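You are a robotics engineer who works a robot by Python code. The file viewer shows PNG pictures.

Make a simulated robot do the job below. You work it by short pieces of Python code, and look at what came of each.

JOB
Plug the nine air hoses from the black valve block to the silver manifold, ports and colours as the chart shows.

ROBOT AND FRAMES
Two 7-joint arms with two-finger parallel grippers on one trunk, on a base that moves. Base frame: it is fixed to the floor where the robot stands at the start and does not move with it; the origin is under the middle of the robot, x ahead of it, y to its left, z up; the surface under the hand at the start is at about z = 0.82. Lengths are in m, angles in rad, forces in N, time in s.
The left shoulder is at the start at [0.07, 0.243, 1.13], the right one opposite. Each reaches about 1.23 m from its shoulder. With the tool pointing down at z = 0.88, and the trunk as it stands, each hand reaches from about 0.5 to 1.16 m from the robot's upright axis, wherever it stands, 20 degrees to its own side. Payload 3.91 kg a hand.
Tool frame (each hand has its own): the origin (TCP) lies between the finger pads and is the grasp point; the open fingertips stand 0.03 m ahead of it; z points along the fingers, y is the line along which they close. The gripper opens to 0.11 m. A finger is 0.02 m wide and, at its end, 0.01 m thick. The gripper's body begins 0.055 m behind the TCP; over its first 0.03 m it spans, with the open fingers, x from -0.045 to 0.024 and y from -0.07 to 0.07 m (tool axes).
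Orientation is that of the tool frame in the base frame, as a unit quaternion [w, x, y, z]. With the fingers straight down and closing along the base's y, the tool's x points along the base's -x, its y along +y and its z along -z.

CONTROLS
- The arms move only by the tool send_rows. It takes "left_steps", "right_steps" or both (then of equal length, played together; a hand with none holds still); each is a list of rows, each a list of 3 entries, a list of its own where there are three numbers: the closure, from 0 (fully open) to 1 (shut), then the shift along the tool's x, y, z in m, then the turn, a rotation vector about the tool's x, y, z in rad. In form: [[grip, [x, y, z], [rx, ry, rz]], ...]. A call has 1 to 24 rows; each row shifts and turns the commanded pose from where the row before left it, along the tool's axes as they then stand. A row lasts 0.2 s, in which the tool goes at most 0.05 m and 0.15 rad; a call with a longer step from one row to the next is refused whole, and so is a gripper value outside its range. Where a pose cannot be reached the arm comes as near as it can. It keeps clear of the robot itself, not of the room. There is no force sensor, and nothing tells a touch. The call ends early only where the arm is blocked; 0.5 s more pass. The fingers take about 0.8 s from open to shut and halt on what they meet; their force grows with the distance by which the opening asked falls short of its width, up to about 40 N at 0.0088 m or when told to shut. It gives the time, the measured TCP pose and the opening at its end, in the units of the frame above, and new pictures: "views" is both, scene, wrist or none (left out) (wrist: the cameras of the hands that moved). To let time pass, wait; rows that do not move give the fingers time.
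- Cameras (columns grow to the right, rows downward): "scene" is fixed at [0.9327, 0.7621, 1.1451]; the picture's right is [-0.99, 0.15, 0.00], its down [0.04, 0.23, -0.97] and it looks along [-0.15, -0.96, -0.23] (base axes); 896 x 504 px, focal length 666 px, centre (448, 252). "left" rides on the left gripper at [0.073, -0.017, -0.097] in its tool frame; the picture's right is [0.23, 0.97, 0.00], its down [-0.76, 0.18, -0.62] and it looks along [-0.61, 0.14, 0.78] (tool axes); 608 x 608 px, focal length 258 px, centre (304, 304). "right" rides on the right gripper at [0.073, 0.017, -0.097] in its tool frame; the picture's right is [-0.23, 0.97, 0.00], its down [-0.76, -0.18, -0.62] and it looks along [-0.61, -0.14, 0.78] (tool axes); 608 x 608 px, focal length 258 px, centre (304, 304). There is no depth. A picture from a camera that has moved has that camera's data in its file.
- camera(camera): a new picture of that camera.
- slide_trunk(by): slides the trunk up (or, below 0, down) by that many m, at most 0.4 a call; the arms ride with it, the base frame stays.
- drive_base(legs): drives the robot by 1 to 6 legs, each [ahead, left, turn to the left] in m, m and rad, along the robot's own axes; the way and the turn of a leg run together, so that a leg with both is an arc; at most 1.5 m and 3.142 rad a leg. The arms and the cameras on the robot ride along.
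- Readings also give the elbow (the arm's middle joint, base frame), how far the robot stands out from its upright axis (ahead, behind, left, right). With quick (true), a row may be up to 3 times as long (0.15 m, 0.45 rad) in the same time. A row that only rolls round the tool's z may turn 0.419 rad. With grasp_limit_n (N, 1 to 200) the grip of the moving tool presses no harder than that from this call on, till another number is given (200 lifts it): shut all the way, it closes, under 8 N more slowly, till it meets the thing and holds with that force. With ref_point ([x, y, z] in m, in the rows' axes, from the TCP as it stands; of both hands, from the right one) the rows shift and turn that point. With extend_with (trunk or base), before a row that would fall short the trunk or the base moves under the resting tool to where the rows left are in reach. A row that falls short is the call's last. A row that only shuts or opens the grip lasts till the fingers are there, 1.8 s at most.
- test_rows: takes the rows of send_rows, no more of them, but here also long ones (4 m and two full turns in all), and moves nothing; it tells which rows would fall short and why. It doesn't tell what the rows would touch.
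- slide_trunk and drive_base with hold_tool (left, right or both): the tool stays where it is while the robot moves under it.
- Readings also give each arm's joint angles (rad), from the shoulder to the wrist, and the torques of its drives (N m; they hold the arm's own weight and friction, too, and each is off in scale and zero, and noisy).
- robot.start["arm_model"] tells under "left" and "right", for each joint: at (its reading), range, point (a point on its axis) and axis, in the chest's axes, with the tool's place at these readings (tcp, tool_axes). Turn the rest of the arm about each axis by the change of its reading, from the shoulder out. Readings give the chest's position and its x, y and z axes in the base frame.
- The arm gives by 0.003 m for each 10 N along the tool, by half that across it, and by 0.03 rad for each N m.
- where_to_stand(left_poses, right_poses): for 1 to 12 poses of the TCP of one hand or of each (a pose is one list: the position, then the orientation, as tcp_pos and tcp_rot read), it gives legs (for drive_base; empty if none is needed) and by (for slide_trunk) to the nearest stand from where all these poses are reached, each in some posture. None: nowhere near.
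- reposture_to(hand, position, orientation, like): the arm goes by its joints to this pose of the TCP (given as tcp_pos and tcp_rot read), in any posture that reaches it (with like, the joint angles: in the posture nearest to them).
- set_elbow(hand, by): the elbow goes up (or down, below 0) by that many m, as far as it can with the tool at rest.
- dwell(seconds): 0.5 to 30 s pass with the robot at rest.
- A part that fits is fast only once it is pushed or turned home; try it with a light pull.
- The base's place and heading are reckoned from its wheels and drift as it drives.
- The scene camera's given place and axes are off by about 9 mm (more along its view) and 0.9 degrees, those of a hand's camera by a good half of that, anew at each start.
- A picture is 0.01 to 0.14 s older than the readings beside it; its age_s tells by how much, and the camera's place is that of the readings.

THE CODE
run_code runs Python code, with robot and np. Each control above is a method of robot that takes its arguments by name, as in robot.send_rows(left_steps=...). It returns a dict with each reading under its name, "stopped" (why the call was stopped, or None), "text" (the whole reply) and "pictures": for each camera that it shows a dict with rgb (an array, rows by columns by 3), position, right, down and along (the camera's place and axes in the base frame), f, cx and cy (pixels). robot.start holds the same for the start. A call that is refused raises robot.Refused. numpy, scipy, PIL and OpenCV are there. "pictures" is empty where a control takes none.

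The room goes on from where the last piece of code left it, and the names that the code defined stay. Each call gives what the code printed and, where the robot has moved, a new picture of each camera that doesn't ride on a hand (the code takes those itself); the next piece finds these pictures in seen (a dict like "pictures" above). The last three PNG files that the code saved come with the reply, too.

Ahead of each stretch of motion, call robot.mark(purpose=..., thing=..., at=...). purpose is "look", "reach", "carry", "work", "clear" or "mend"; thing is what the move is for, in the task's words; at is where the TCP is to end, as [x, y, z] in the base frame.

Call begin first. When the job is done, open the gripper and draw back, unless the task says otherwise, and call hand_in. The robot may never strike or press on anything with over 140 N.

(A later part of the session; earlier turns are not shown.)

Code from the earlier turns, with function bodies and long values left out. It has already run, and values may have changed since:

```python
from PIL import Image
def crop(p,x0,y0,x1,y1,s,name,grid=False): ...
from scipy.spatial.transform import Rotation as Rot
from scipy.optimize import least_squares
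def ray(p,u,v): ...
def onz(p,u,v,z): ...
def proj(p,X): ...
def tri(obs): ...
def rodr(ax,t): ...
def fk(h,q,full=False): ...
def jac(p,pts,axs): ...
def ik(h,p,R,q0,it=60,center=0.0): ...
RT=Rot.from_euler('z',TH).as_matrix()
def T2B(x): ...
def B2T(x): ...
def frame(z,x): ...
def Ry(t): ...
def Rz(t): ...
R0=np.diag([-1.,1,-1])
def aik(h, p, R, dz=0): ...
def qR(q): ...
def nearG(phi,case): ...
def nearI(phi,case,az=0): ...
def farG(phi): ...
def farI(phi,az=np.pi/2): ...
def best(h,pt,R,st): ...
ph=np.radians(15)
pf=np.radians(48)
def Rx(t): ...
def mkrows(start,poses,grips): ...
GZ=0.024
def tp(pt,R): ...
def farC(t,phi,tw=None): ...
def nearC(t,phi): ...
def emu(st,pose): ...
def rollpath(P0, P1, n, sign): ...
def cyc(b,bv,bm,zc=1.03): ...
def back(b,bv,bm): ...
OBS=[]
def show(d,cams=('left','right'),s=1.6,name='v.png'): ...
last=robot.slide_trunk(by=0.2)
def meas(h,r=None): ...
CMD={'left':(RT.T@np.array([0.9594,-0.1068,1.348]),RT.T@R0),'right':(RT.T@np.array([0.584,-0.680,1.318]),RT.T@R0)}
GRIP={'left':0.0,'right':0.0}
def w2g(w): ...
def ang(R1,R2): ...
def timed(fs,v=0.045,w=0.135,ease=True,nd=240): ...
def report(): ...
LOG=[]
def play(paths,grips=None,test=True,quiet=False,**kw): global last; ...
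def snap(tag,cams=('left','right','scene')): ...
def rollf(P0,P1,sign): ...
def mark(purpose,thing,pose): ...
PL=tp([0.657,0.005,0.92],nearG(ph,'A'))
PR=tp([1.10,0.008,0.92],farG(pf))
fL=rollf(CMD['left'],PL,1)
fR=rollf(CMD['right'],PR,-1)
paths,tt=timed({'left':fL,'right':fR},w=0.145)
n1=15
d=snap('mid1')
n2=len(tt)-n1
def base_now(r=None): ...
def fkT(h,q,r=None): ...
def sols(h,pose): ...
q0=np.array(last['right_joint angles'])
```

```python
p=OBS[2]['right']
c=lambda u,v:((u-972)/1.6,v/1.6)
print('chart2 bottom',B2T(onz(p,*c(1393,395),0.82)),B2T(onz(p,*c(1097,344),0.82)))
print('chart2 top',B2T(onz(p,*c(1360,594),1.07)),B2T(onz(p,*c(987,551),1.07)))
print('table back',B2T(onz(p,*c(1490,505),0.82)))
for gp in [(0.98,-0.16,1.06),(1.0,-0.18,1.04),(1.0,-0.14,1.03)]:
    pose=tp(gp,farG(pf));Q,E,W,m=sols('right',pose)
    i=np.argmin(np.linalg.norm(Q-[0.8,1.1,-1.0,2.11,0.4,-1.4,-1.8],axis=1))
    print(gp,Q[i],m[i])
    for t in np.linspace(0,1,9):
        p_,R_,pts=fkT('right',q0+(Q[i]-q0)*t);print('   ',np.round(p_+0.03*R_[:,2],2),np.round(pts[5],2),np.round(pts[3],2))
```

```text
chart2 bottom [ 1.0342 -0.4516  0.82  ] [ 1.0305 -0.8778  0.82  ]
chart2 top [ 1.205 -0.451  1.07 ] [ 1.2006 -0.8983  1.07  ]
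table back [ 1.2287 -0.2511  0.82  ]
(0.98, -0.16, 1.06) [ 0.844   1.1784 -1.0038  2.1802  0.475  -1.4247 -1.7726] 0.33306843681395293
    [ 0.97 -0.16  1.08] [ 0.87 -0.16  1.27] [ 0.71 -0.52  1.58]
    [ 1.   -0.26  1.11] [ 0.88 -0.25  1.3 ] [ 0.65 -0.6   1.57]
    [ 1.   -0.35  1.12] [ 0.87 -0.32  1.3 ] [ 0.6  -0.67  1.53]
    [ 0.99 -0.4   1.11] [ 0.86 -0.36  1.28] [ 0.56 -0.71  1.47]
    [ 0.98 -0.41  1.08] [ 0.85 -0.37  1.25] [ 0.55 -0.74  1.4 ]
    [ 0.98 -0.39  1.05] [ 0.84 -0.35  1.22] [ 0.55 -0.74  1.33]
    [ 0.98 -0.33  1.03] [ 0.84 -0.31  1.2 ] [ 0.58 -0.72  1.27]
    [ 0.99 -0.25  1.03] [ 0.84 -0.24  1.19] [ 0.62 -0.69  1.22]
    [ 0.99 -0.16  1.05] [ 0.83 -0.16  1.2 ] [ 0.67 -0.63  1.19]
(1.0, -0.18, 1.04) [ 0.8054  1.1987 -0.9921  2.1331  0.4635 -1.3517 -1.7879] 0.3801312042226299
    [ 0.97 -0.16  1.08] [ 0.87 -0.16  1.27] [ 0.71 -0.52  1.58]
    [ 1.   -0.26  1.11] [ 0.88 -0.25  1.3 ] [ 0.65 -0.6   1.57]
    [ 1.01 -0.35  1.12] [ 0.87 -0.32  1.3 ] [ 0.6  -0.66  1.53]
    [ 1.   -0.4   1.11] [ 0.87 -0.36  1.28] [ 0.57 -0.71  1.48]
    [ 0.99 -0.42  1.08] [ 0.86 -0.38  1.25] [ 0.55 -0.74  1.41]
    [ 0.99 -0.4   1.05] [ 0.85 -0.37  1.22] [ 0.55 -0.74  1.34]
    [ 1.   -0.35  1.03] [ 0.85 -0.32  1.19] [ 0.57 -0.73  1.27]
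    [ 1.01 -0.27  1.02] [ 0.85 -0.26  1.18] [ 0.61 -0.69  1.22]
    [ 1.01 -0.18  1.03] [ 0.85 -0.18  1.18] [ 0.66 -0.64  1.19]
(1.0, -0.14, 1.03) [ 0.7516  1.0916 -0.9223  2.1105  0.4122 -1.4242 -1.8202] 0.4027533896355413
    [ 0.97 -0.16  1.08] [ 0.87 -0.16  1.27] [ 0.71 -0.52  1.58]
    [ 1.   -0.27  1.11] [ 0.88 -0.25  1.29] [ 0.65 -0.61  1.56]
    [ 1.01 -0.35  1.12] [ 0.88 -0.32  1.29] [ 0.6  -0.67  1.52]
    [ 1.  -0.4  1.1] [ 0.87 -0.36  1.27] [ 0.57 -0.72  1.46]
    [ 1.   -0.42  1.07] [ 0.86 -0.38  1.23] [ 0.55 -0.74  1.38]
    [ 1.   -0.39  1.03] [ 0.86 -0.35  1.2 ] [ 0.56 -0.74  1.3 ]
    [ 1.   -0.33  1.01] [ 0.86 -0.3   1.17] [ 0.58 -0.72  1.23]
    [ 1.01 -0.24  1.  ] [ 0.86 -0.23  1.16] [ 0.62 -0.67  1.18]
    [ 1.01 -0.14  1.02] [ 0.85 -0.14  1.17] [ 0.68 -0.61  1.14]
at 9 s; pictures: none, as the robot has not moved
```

```python
def R2q(R):
    q=Rot.from_matrix(R).as_quat();return [float(q[3]),float(q[0]),float(q[1]),float(q[2])]
pose=tp((1.0,-0.14,1.03),farG(pf))
mark('reach','far plug of the first red air hose',pose)
try:
    last=robot.reposture_to(hand='right',position=[float(x) for x in T2B(pose[0])],orientation=R2q(RT@pose[1]),like=[0.75,1.09,-0.92,2.11,0.41,-1.42,-1.82])
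    CMD['right']=pose;print(last['stopped'],last['time']);report()
    d=snap('mid2');show(d)
except robot.Refused as e: print('refused',e)
```

```text
None 15.7
  left gp [0.7663 0.1241 1.0916] err mm [-1.6  2.6  3. ] mrad [4. 0. 2.] w 0.0612 q [ 1.47  0.38 -1.5   1.86  1.62 -1.7  -0.58] elb [0.51 0.54 1.28]
  right gp [ 0.9994 -0.1394  1.0309] err mm [-0.6  0.7  0.9] mrad [-2.  4. -4.] w 0.0611 q [ 0.74  1.1  -0.91  2.14  0.41 -1.45 -1.81] elb [ 0.67 -0.61  1.15]
at 16 s; pictures: scene, v.png
```

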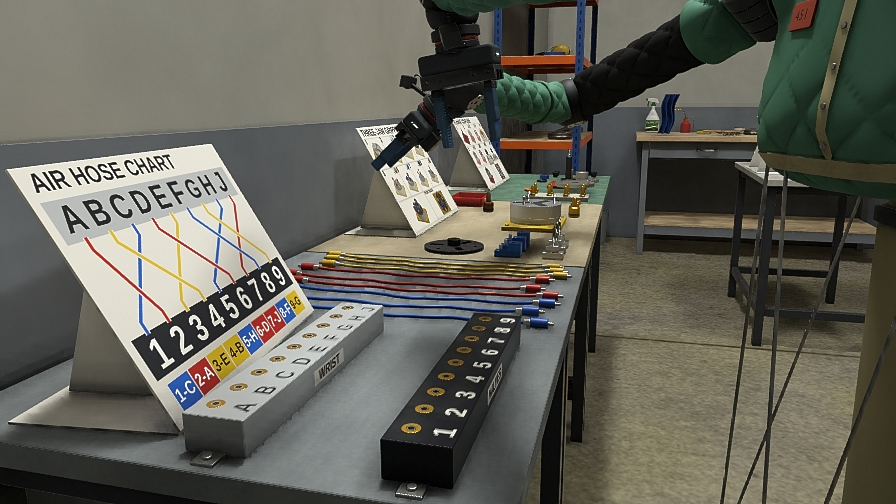

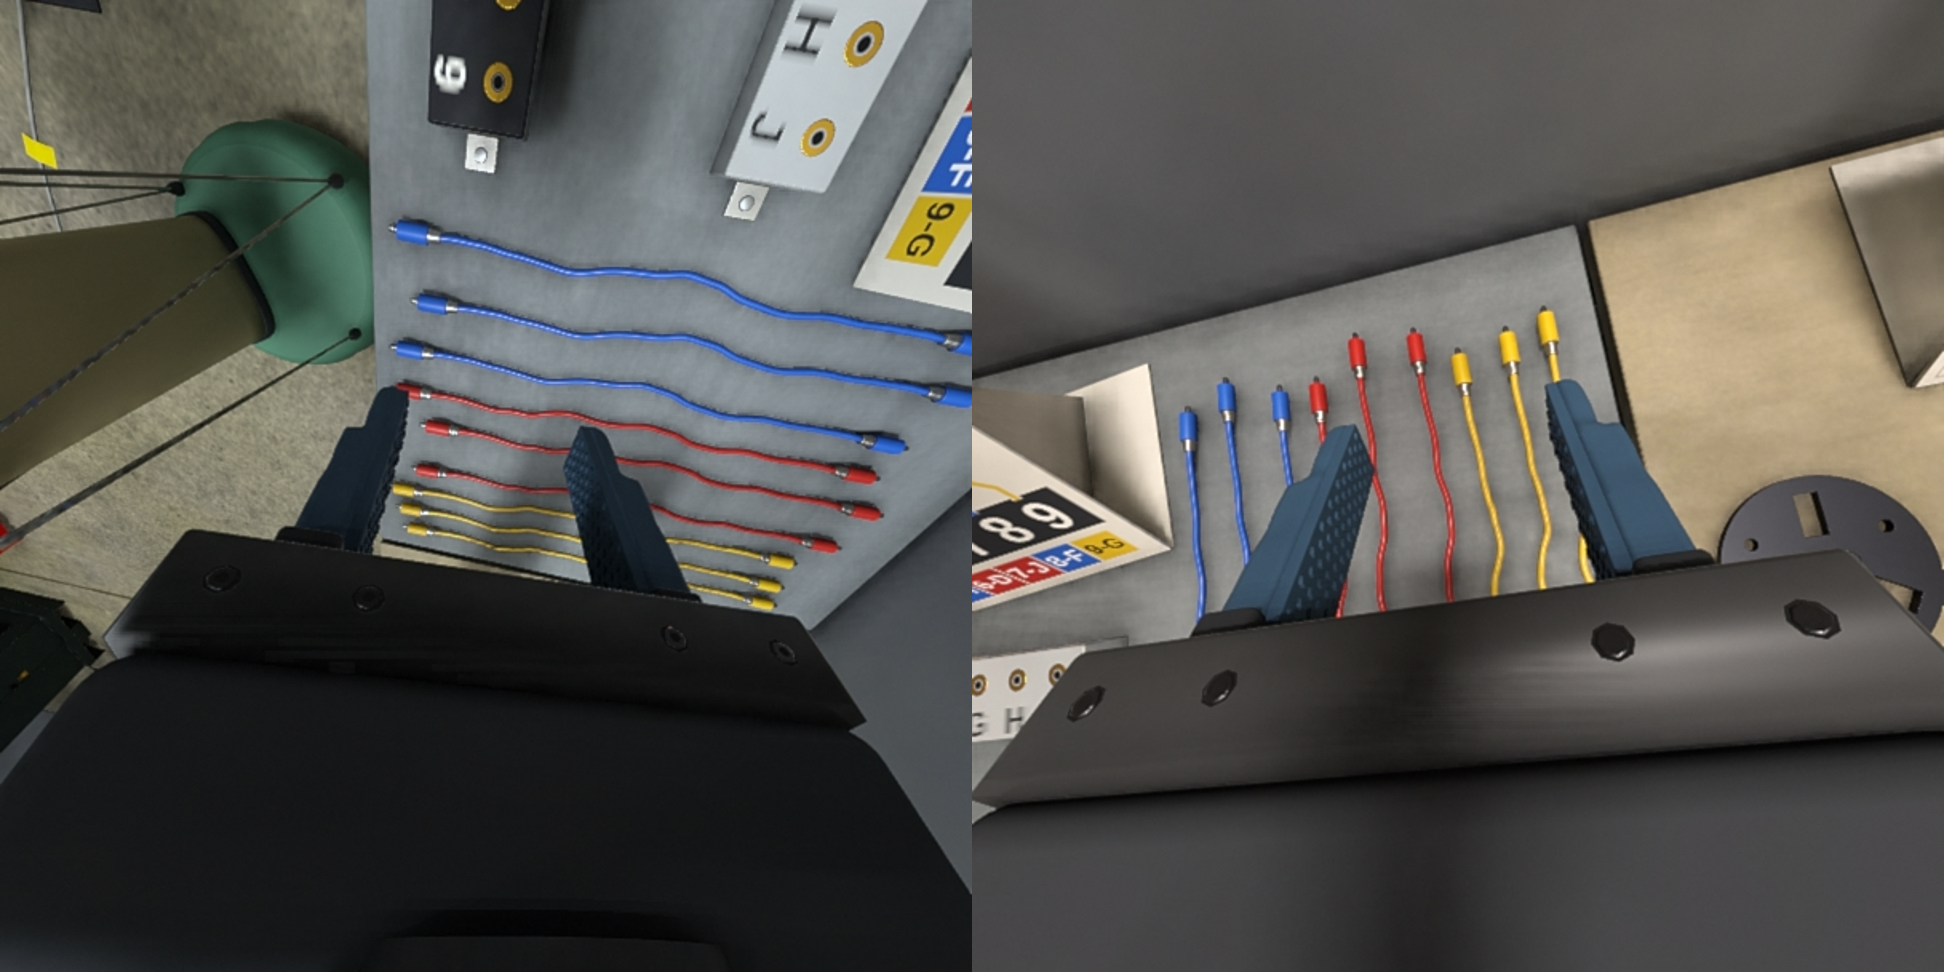

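```python
def lin(P0,P1):
    rv=Rot.from_matrix(P0[1].T@P1[1]).as_rotvec()
    return lambda t:(P0[0]+(P1[0]-P0[0])*t,P0[1]@Rot.from_rotvec(rv*t).as_matrix())
PL=tp([0.66,0.005,0.90],nearG(ph,'A'));PR=tp([1.115,0.008,0.90],farG(pf))
paths,tt=timed({'left':lin(CMD['left'],PL),'right':lin(CMD['right'],PR)},w=0.145)
mark('reach','first red air hose',PL)
play(paths,{h:np.linspace(0.48,w2g(0.028),len(tt)) for h in paths})
d=snap('pre1');show(d)
```

```text
t 18.6 rows 12
  left gp [0.6571 0.0068 0.903 ] err mm [-2.8  1.9  3. ] mrad [-1.  4.  7.] w 0.0279 q [ 1.26  0.25 -1.68  1.92  1.46 -1.57 -1.85] elb [0.53 0.48 1.16]
  right gp [1.1138 0.0077 0.9005] err mm [-1.1 -0.5  0.5] mrad [5. 5. 4.] w 0.0281 q [ 0.81  0.74 -1.02  1.68  0.24 -1.31 -1.86] elb [ 0.73 -0.45  1.05]
at 19 s; pictures: scene, v.png
```

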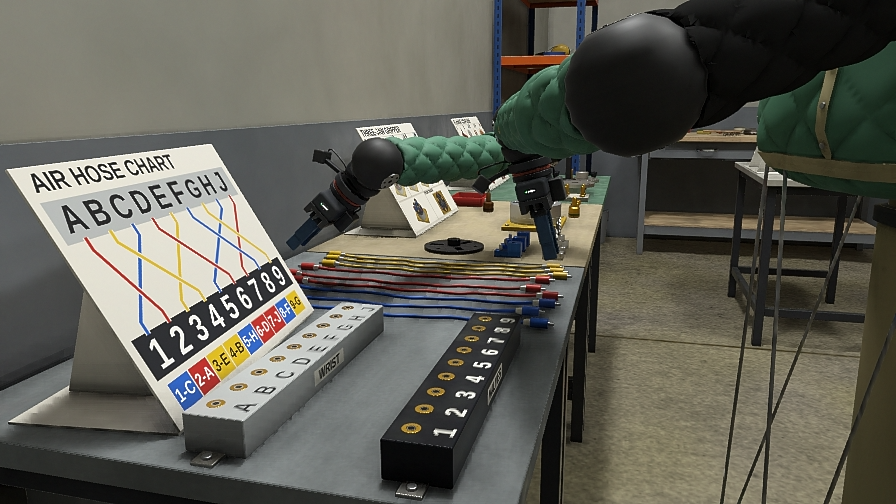

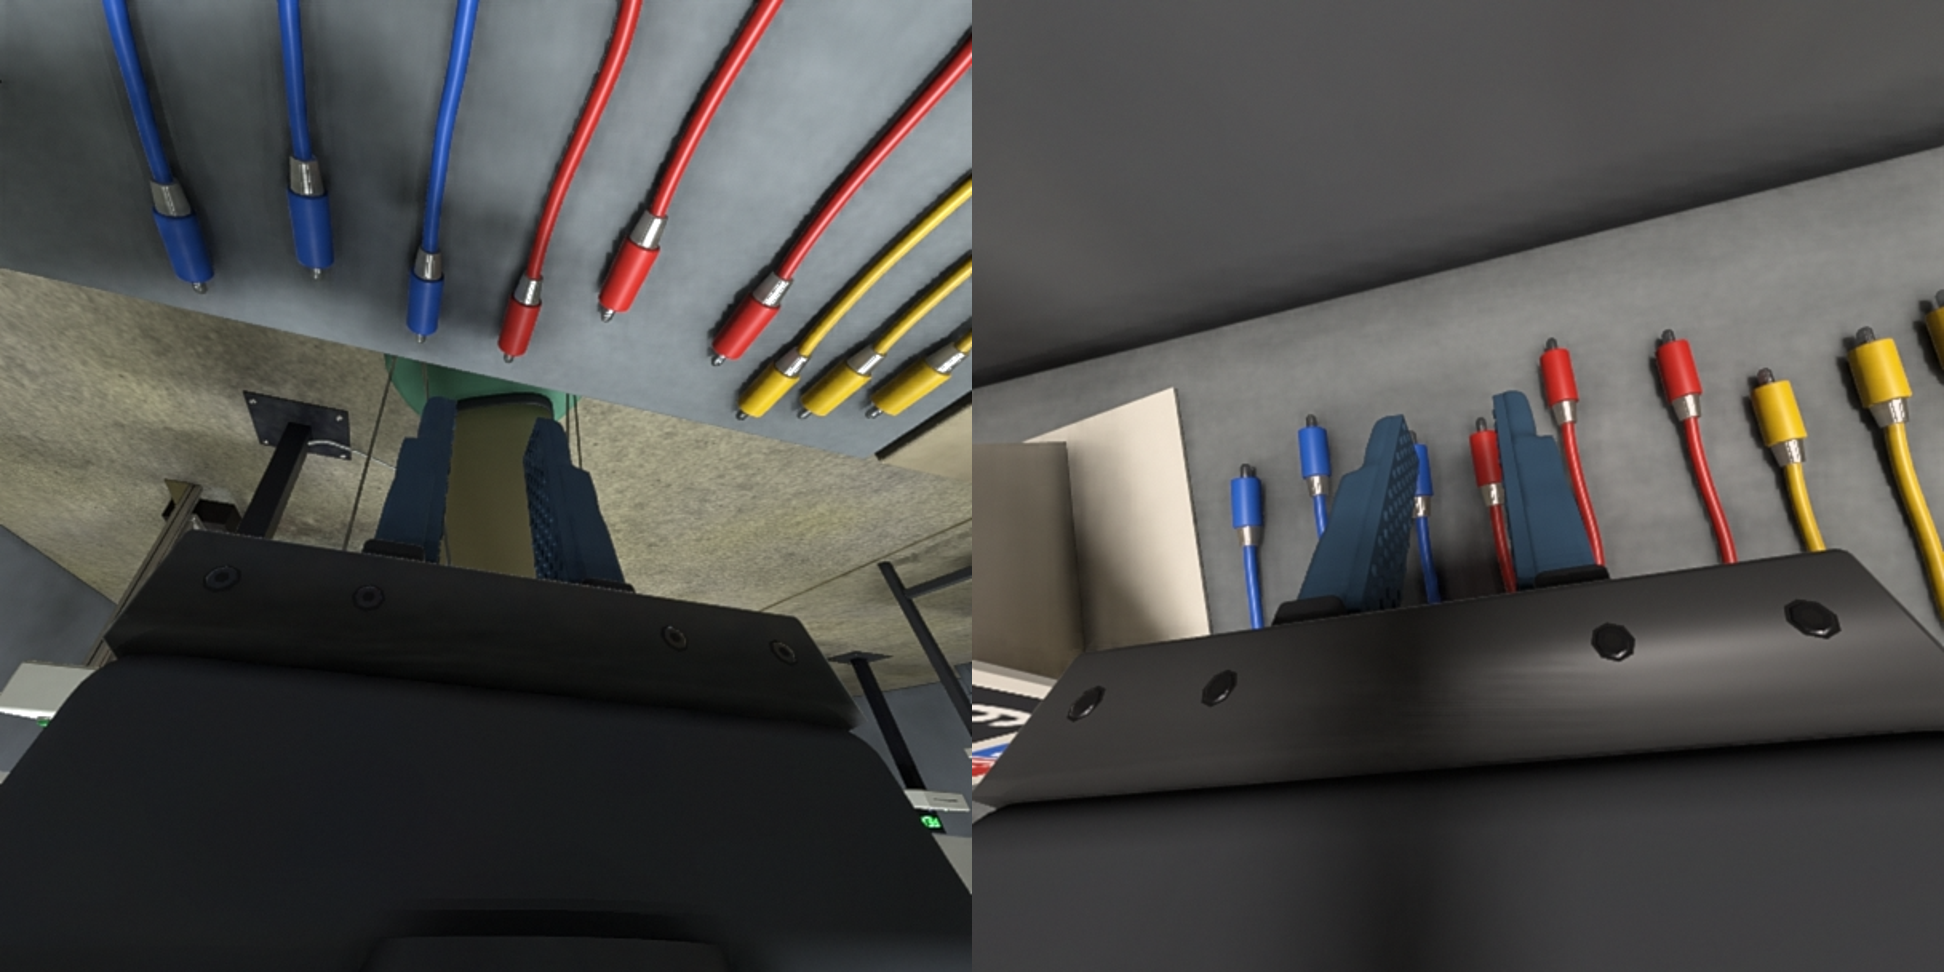

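```python
d=OBS[-1]
crop(d['left'],230,120,440,330,6,'a.png')
crop(d['right'],220,195,400,375,7,'b.png')
crop(OBS[3]['left'],440,0,600,140,7,'c.png')
```

```text
at 19 s; pictures: a.png, b.png, c.png
```

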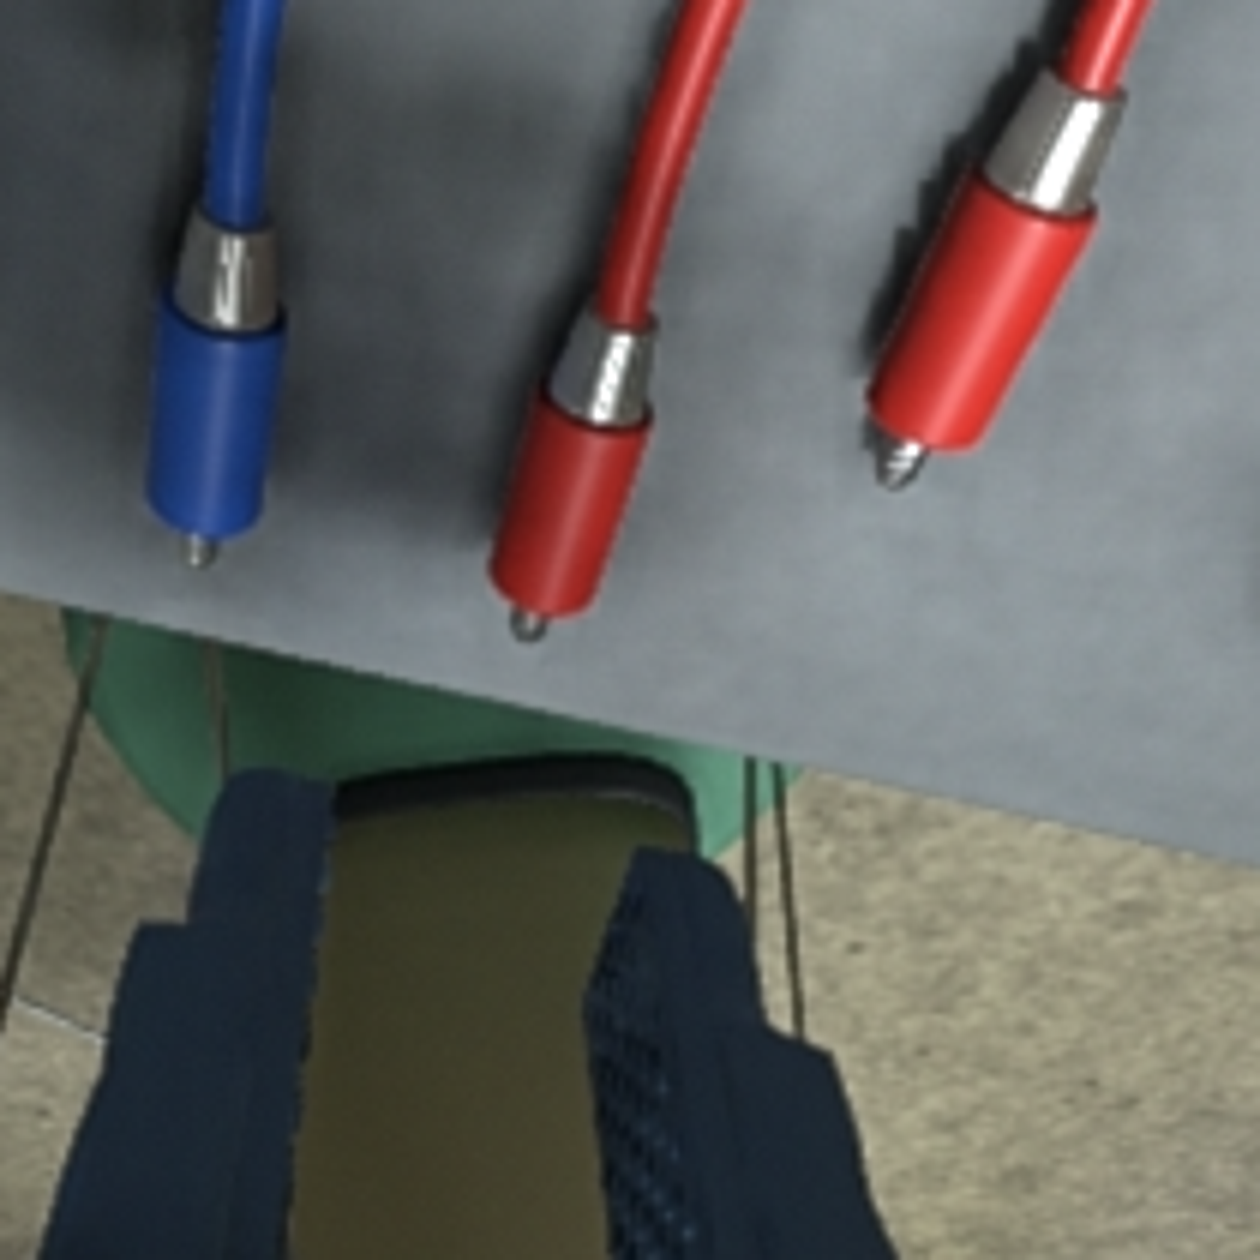

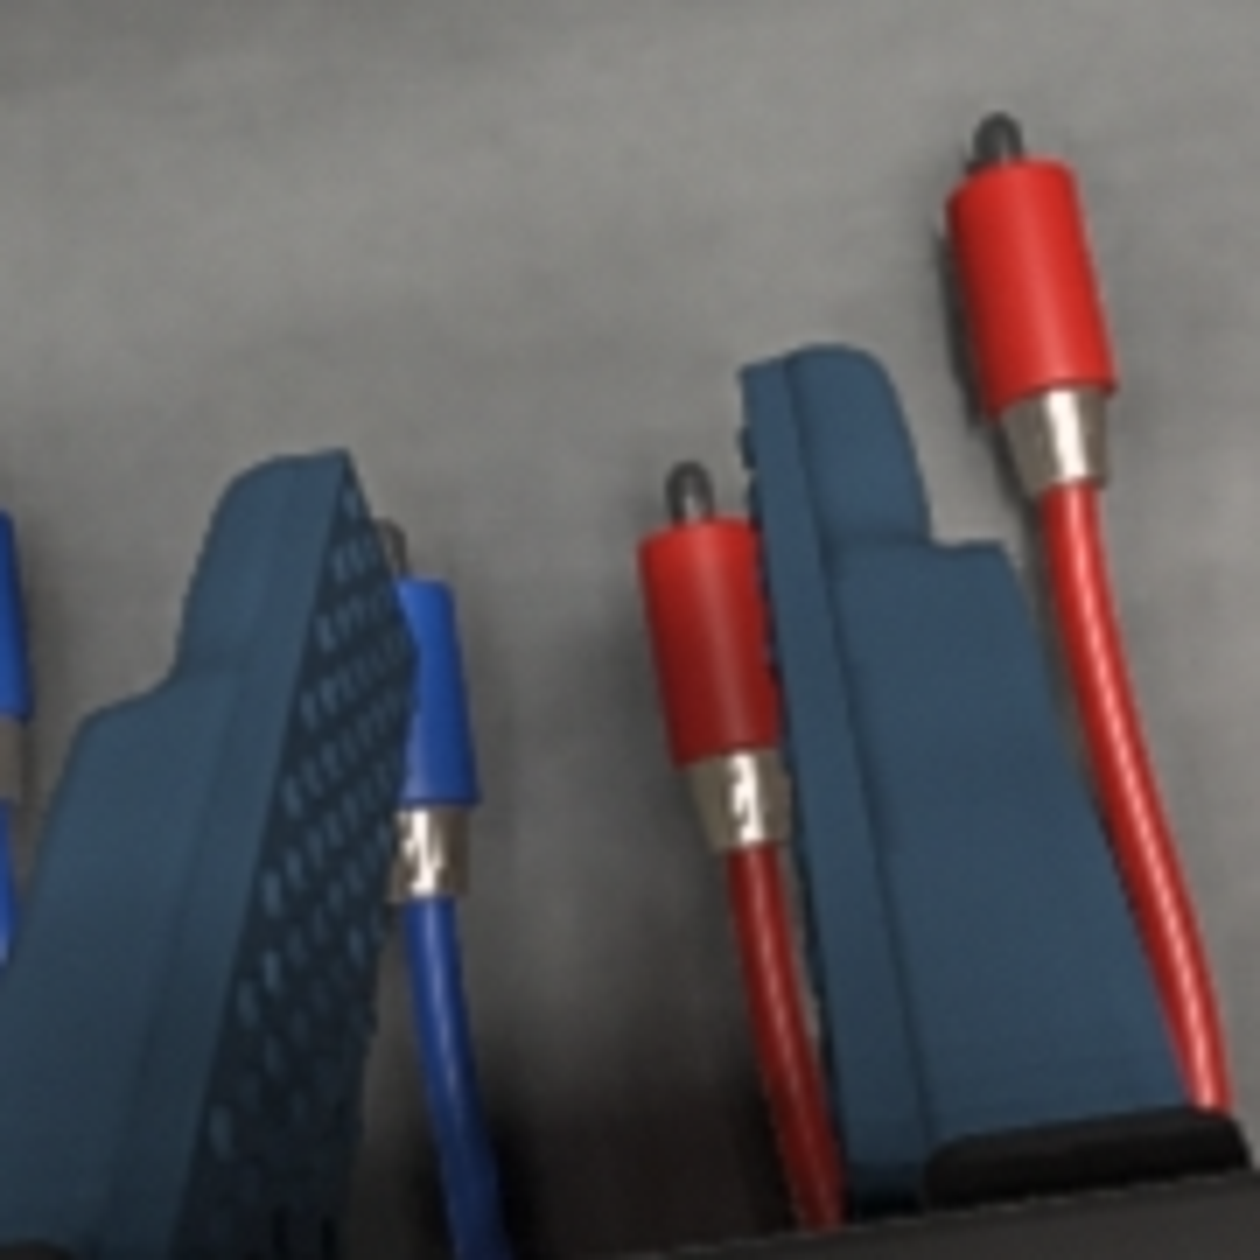

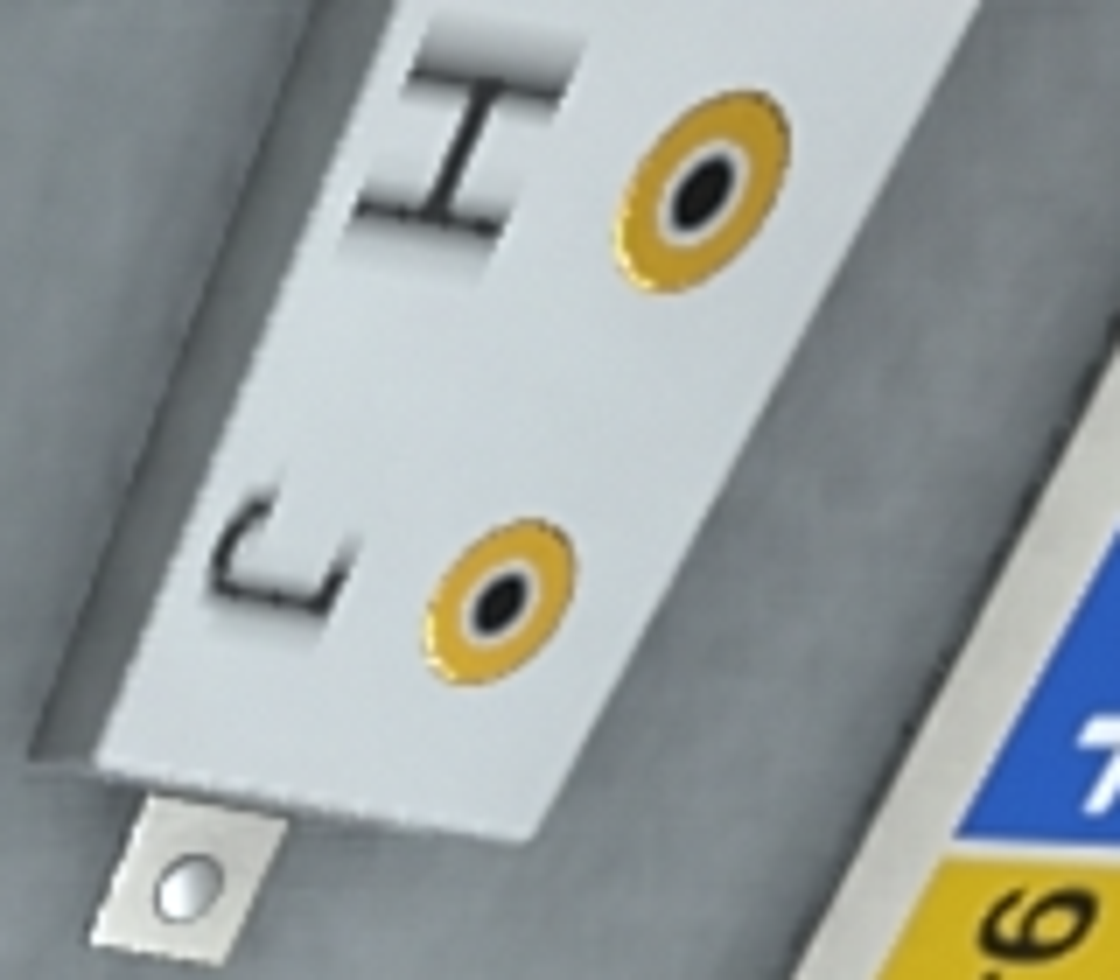

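```python
from PIL import ImageDraw
def gam(rgb,g=0.6): return (255*(rgb/255.)**g).astype(np.uint8)
def sheet(items,name,cols=3):
    w=max(i.width for i in items);h=max(i.height for i in items);rows=(len(items)+cols-1)//cols
    o=Image.new('RGB',(w*cols,h*rows))
    for k,i in enumerate(items):o.paste(i,((k%cols)*w,(k//cols)*h))
    o.save(name)
def campose(p):
    R=Rot.from_matrix(np.column_stack([p['right'],p['down'],p['along']])).as_matrix()
    return RT.T@np.array(p['position']),RT.T@R
MNT={}
for h in ['left','right']:
    ts=[];Rs=[]
    for d in OBS:
        m=meas(h,d['r']);c=campose(d[h]);ts.append(m[1].T@(c[0]-m[0]));Rs.append(m[1].T@c[1])
    MNT[h]=(np.mean(ts,0),Rot.from_matrix(np.array(Rs)).mean().as_matrix())
    print(h,MNT[h][0],np.std(ts,0),MNT[h][1].T,[round(ang(R,MNT[h][1]),4) for R in Rs])
def prj(c,X,f=258.,cc=(304,304)):
    q=(np.asarray(X)-c[0])@c[1];return q[...,:2]/q[...,2:]*f+cc
FO={}
for h in ['left','right']:
    items=[]
    for sg in (-1,1):
        for k in (0,3,5):
            w=OBS[k]['r'][h+'_width'];u=prj(MNT[h],[0,sg*w/2,0.03]).round().astype(int)
            FO[h,sg,k]=(u[0]-25,u[1]-30);items.append(crop(gam(OBS[k][h]['rgb']),u[0]-25,u[1]-30,u[0]+25,u[1]+30,10,None))
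    sheet(items,h+'.png')
print(FO)
```

```text
left [ 0.0723 -0.0168 -0.0986] [0.0012 0.0007 0.0004] [[ 0.2262  0.9741  0.0003]
 [-0.762   0.1772 -0.6229]
 [-0.6068  0.1407  0.7823]] [np.float64(0.0025), np.float64(0.0035), np.float64(0.0031), np.float64(0.0026), np.float64(0.0029), np.float64(0.0012)]
right [ 0.0727  0.0169 -0.0974] [0.0007 0.0014 0.0007] [[-0.227   0.9739  0.0001]
 [-0.7618 -0.1775 -0.623 ]
 [-0.6067 -0.1415  0.7822]] [np.float64(0.0033), np.float64(0.0044), np.float64(0.0013), np.float64(0.0021), np.float64(0.0018), np.float64(0.004)]
{('left', -1, 0): (np.int64(180), np.int64(215)), ('left', -1, 3): (np.int64(225), np.int64(224)), ('left', -1, 5): (np.int64(255), np.int64(230)), ('left', 1, 0): (np.int64(368), np.int64(254)), ('left', 1, 3): (np.int64(330), np.int64(246)), ('left', 1, 5): (np.int64(303), np.int64(240)), ('right', -1, 0): (np.int64(189), np.int64(255)), ('right', -1, 3): (np.int64(228), np.int64(247)), ('right', -1, 5): (np.int64(255), np.int64(242)), ('right', 1, 0): (np.int64(379), np.int64(217)), ('right', 1, 3): (np.int64(333), np.int64(226)), ('right', 1, 5): (np.int64(304), np.int64(232))}
at 19 s; pictures: left.png, right.png
```

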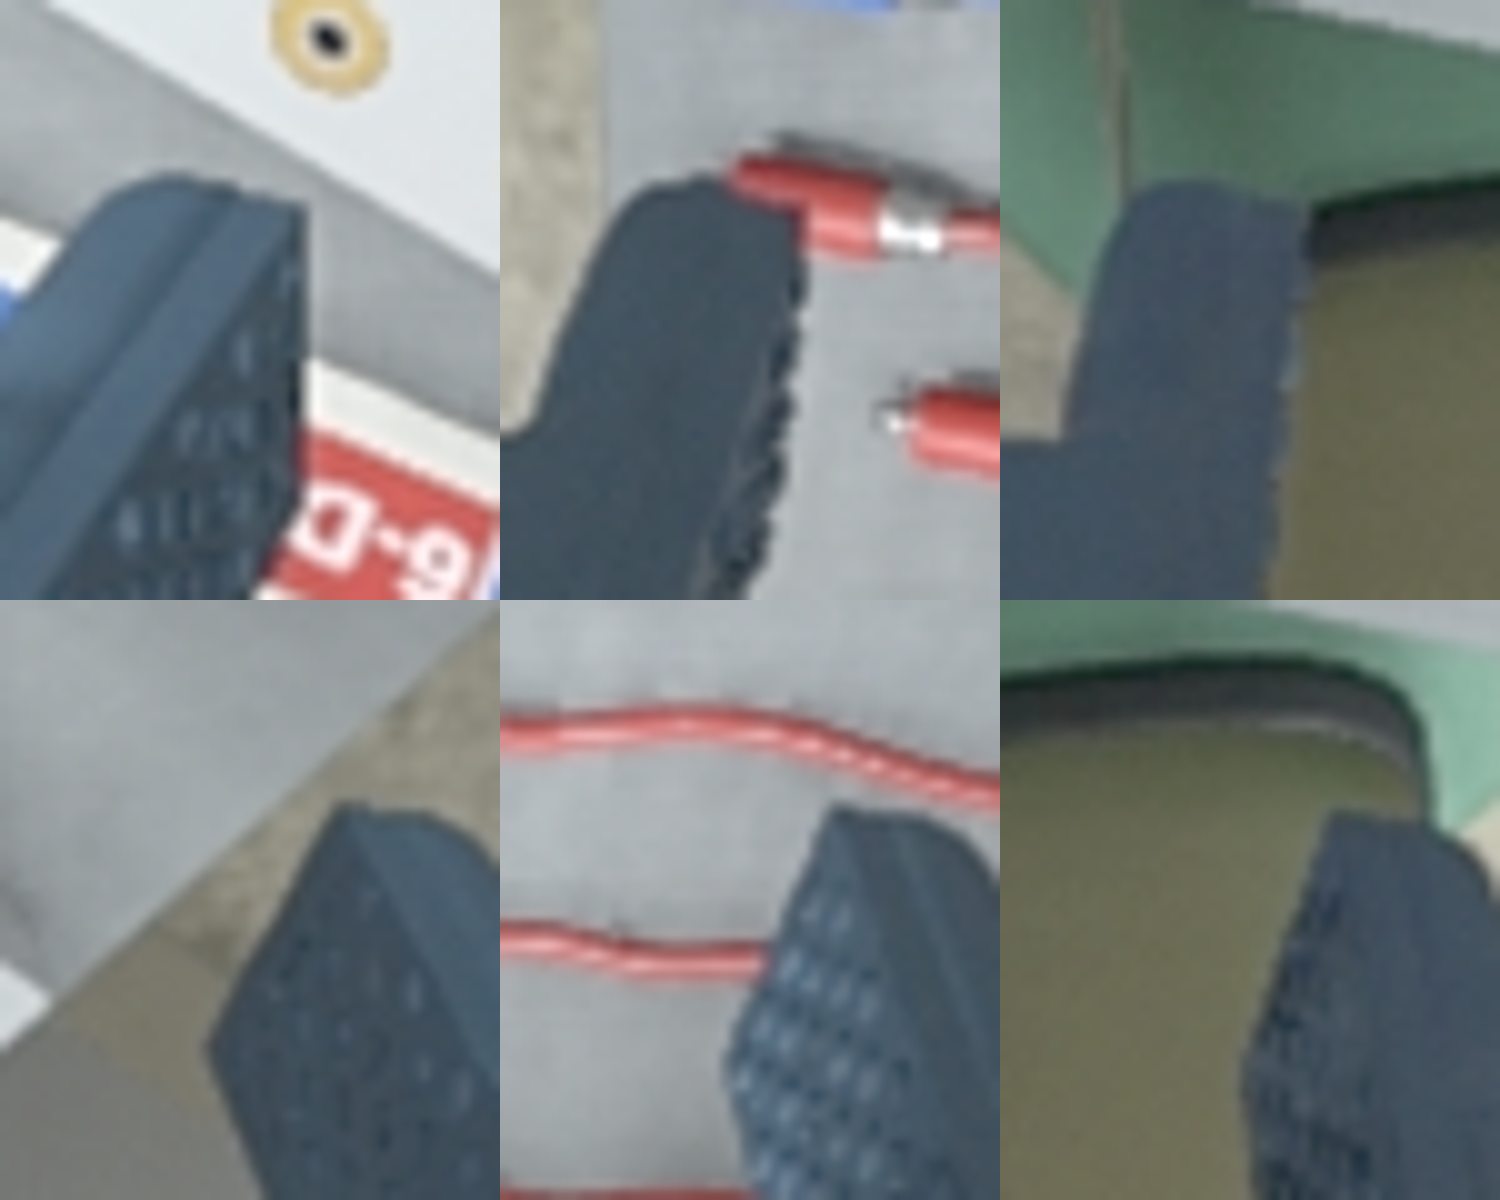

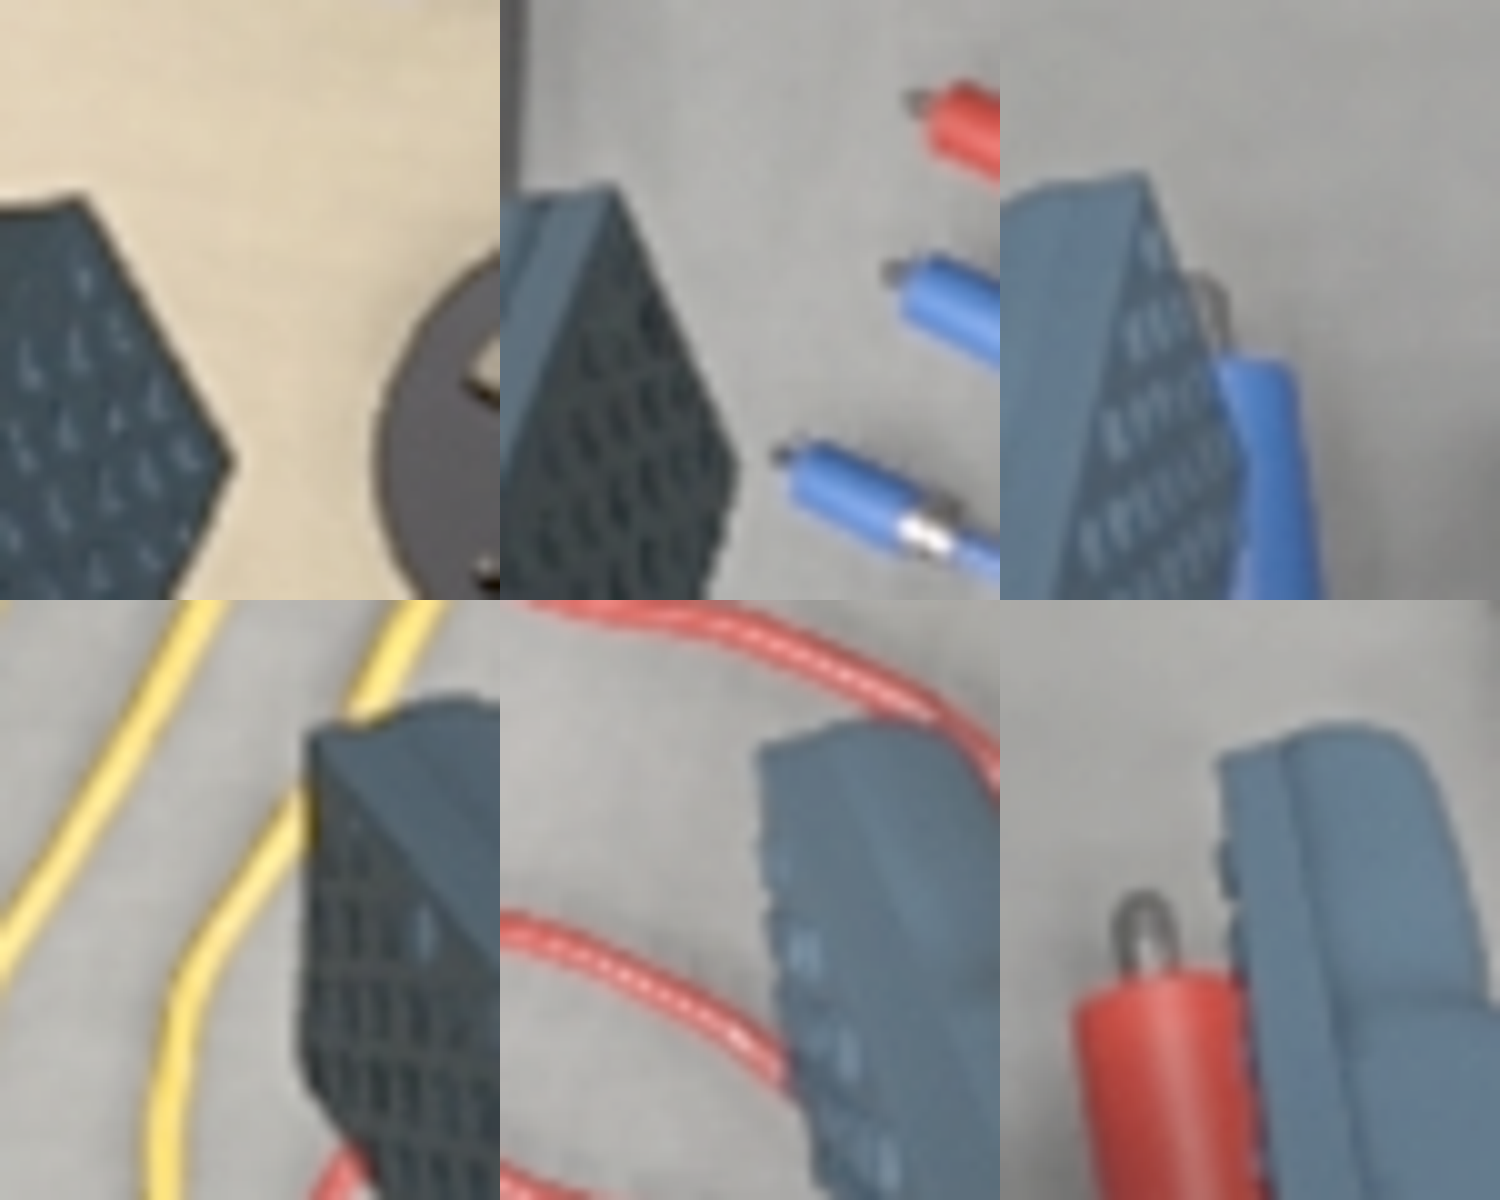

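```python
from scipy import ndimage as ndi
FC={'left':[(-1,0,1,305,205),(-1,0,-1,305,490),(-1,3,1,303,208),(-1,5,1,312,207),(1,0,1,342,202),(1,0,-1,206,448),(1,3,1,333,204),(1,3,-1,224,465),(1,5,1,330,212),(1,5,-1,240,475)],
'right':[(-1,0,1,85,193),(-1,0,-1,238,462),(-1,3,1,114,184),(-1,3,-1,240,463),(-1,5,1,143,171),(-1,5,-1,250,468),(1,0,1,305,133),(1,0,-1,297,475),(1,3,1,254,147),(1,5,1,215,160)]}
FP={h:(np.array([[sx*0.01,sg*OBS[k]['r'][h+'_width']/2,0.03] for sg,k,sx,u,v in FC[h]]),np.array([[FO[h,sg,k][0]+u/10,FO[h,sg,k][1]+v/10] for sg,k,sx,u,v in FC[h]])) for h in FC}
NOM={'left':(np.array([0.073,-0.017,-0.097]),MNT['left'][1]),'right':(np.array([0.073,0.017,-0.097]),MNT['right'][1])}
def rv(x): return Rot.from_rotvec(x).as_matrix()
def pert(c,x): return (c[0]+x[:3],rv(x[3:6])@c[1])
def comp(A,B): return (A[0]+A[1]@B[0],A[1]@B[1])
def inv(A): return (-A[1].T@A[0],A[1].T)
HE={}
for h in FC:
    f=lambda x:np.r_[((prj(pert(NOM[h],x),FP[h][0]*[x[6],1,1]+np.sign(FP[h][0])*[0,x[7],0])-FP[h][1])/0.3).ravel(),x[:3]/0.003,x[3:6]/0.006,(x[6]-1)/0.05,x[7]/0.0005]
    s=least_squares(f,np.r_[np.zeros(6),1,0],x_scale=1e-3);HE[h]=pert(NOM[h],s.x);print(h,s.x,np.round(s.fun*0.3,2)[:20],np.sqrt(np.diag(np.linalg.inv(s.jac.T@s.jac))))
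def chroma(rgb,col):
    x=rgb.astype(np.float32);R,G,B=x[...,0],x[...,1],x[...,2]
    if col=='r': return R-np.maximum(G,B)
    if col=='b': return B-R-np.maximum(0,1.0*(G-R)-0.6*(B-R))*3
    if col=='y': return np.minimum(R,G*1.2)-B
HOSE=['b1','b2','b3','r1','r2','r3','y3','y2','y1']
nb={'b1':(0.657,0.140),'b2':(0.678,0.098),'b3':(0.657,0.049),'r1':(0.657,0.005),'r2':(0.691,-0.035),'r3':(0.682,-0.098),'y3':(0.653,-0.135),'y2':(0.663,-0.167),'y1':(0.673,-0.202)}
PLUG={}
for k,(a,b) in nb.items():
    PLUG[k+'n']=np.array([a,b,np.pi]);PLUG[k+'f']=np.array([a+0.464,b+0.003,0.])
PORTS='123456789ABCDEFGHJ'
W={'z0':0.82,'r':0.007,'L':0.026,'zt':0.854,'rr':0.009,'pitch':0.04,'V':np.array([0.72,0.398,0.]),'M':np.array([0.919,0.398,0.])}
def port(k,W_=None):
    W_=W_ or W
    i=PORTS.index(k);B=W_['V'] if i<9 else W_['M'];s=(4-i%9)*W_['pitch']
    return np.array([B[0]-np.sin(B[2])*s,B[1]+np.cos(B[2])*s,W_['zt']])
def tool_of(d,h):
    a=meas(h,d['r']);b=comp(campose(d[h]),inv(NOM[h]))
    return ((a[0]+b[0])/2,Rot.from_matrix([a[1],b[1]]).mean().as_matrix())
VIEWS=[(k,h) for k in (0,1,2,3,5) for h in ('left','right')]+[(4,'right'),(2,'scene')]
CAM={v:(comp(tool_of(OBS[v[0]],v[1]),HE[v[1]]) if v[1]!='scene' else campose(OBS[v[0]]['scene'])) for v in VIEWS}
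INT={'left':[258.,(304,304)],'right':[258.,(304,304)],'scene':[666.5,(448,252)]}
def overlay(v,s=2):
    im=Image.fromarray(OBS[v[0]][v[1]]['rgb']);im=im.resize((int(im.width*s),int(im.height*s)),Image.BICUBIC);dr=ImageDraw.Draw(im)
    for X in [np.r_[p[:2],W['z0']+W['r']] for p in PLUG.values()]+[port(k) for k in PORTS]:
        if (X-CAM[v][0])@CAM[v][1][:,2]>0.02:
            u=prj(CAM[v],X,*INT[v[1]])*s;dr.ellipse([u[0]-2,u[1]-2,u[0]+2,u[1]+2],fill=(0,255,0))
    return im
sheet([overlay(v,1) for v in VIEWS[:11]],'a.png',4)
```

```text
left [ 0.0032 -0.0021 -0.0036  0.0016 -0.0009  0.0042  0.9294  0.0006] [-0.1  -0.38 -0.15  0.84  0.6  -0.29 -0.34 -0.   -0.19  0.48  0.19  0.13  0.06  0.3   0.17 -0.49 -0.14 -0.18 -0.12 -0.39] [0.0008 0.0006 0.0006 0.0036 0.0055 0.0022 0.0075 0.0001]
right [-0.0037  0.001   0.0077  0.0048 -0.0005 -0.0029  0.9559  0.0007] [-0.14 -0.17  0.01 -0.01  0.23 -0.    0.14  0.49  0.12  0.15 -0.25 -0.21 -0.01  0.04 -0.09 -0.16  0.    0.18 -0.01 -0.32] [0.0007 0.0005 0.0005 0.0033 0.0054 0.002  0.007  0.0001]
at 19 s; pictures: none, as the robot has not moved
```

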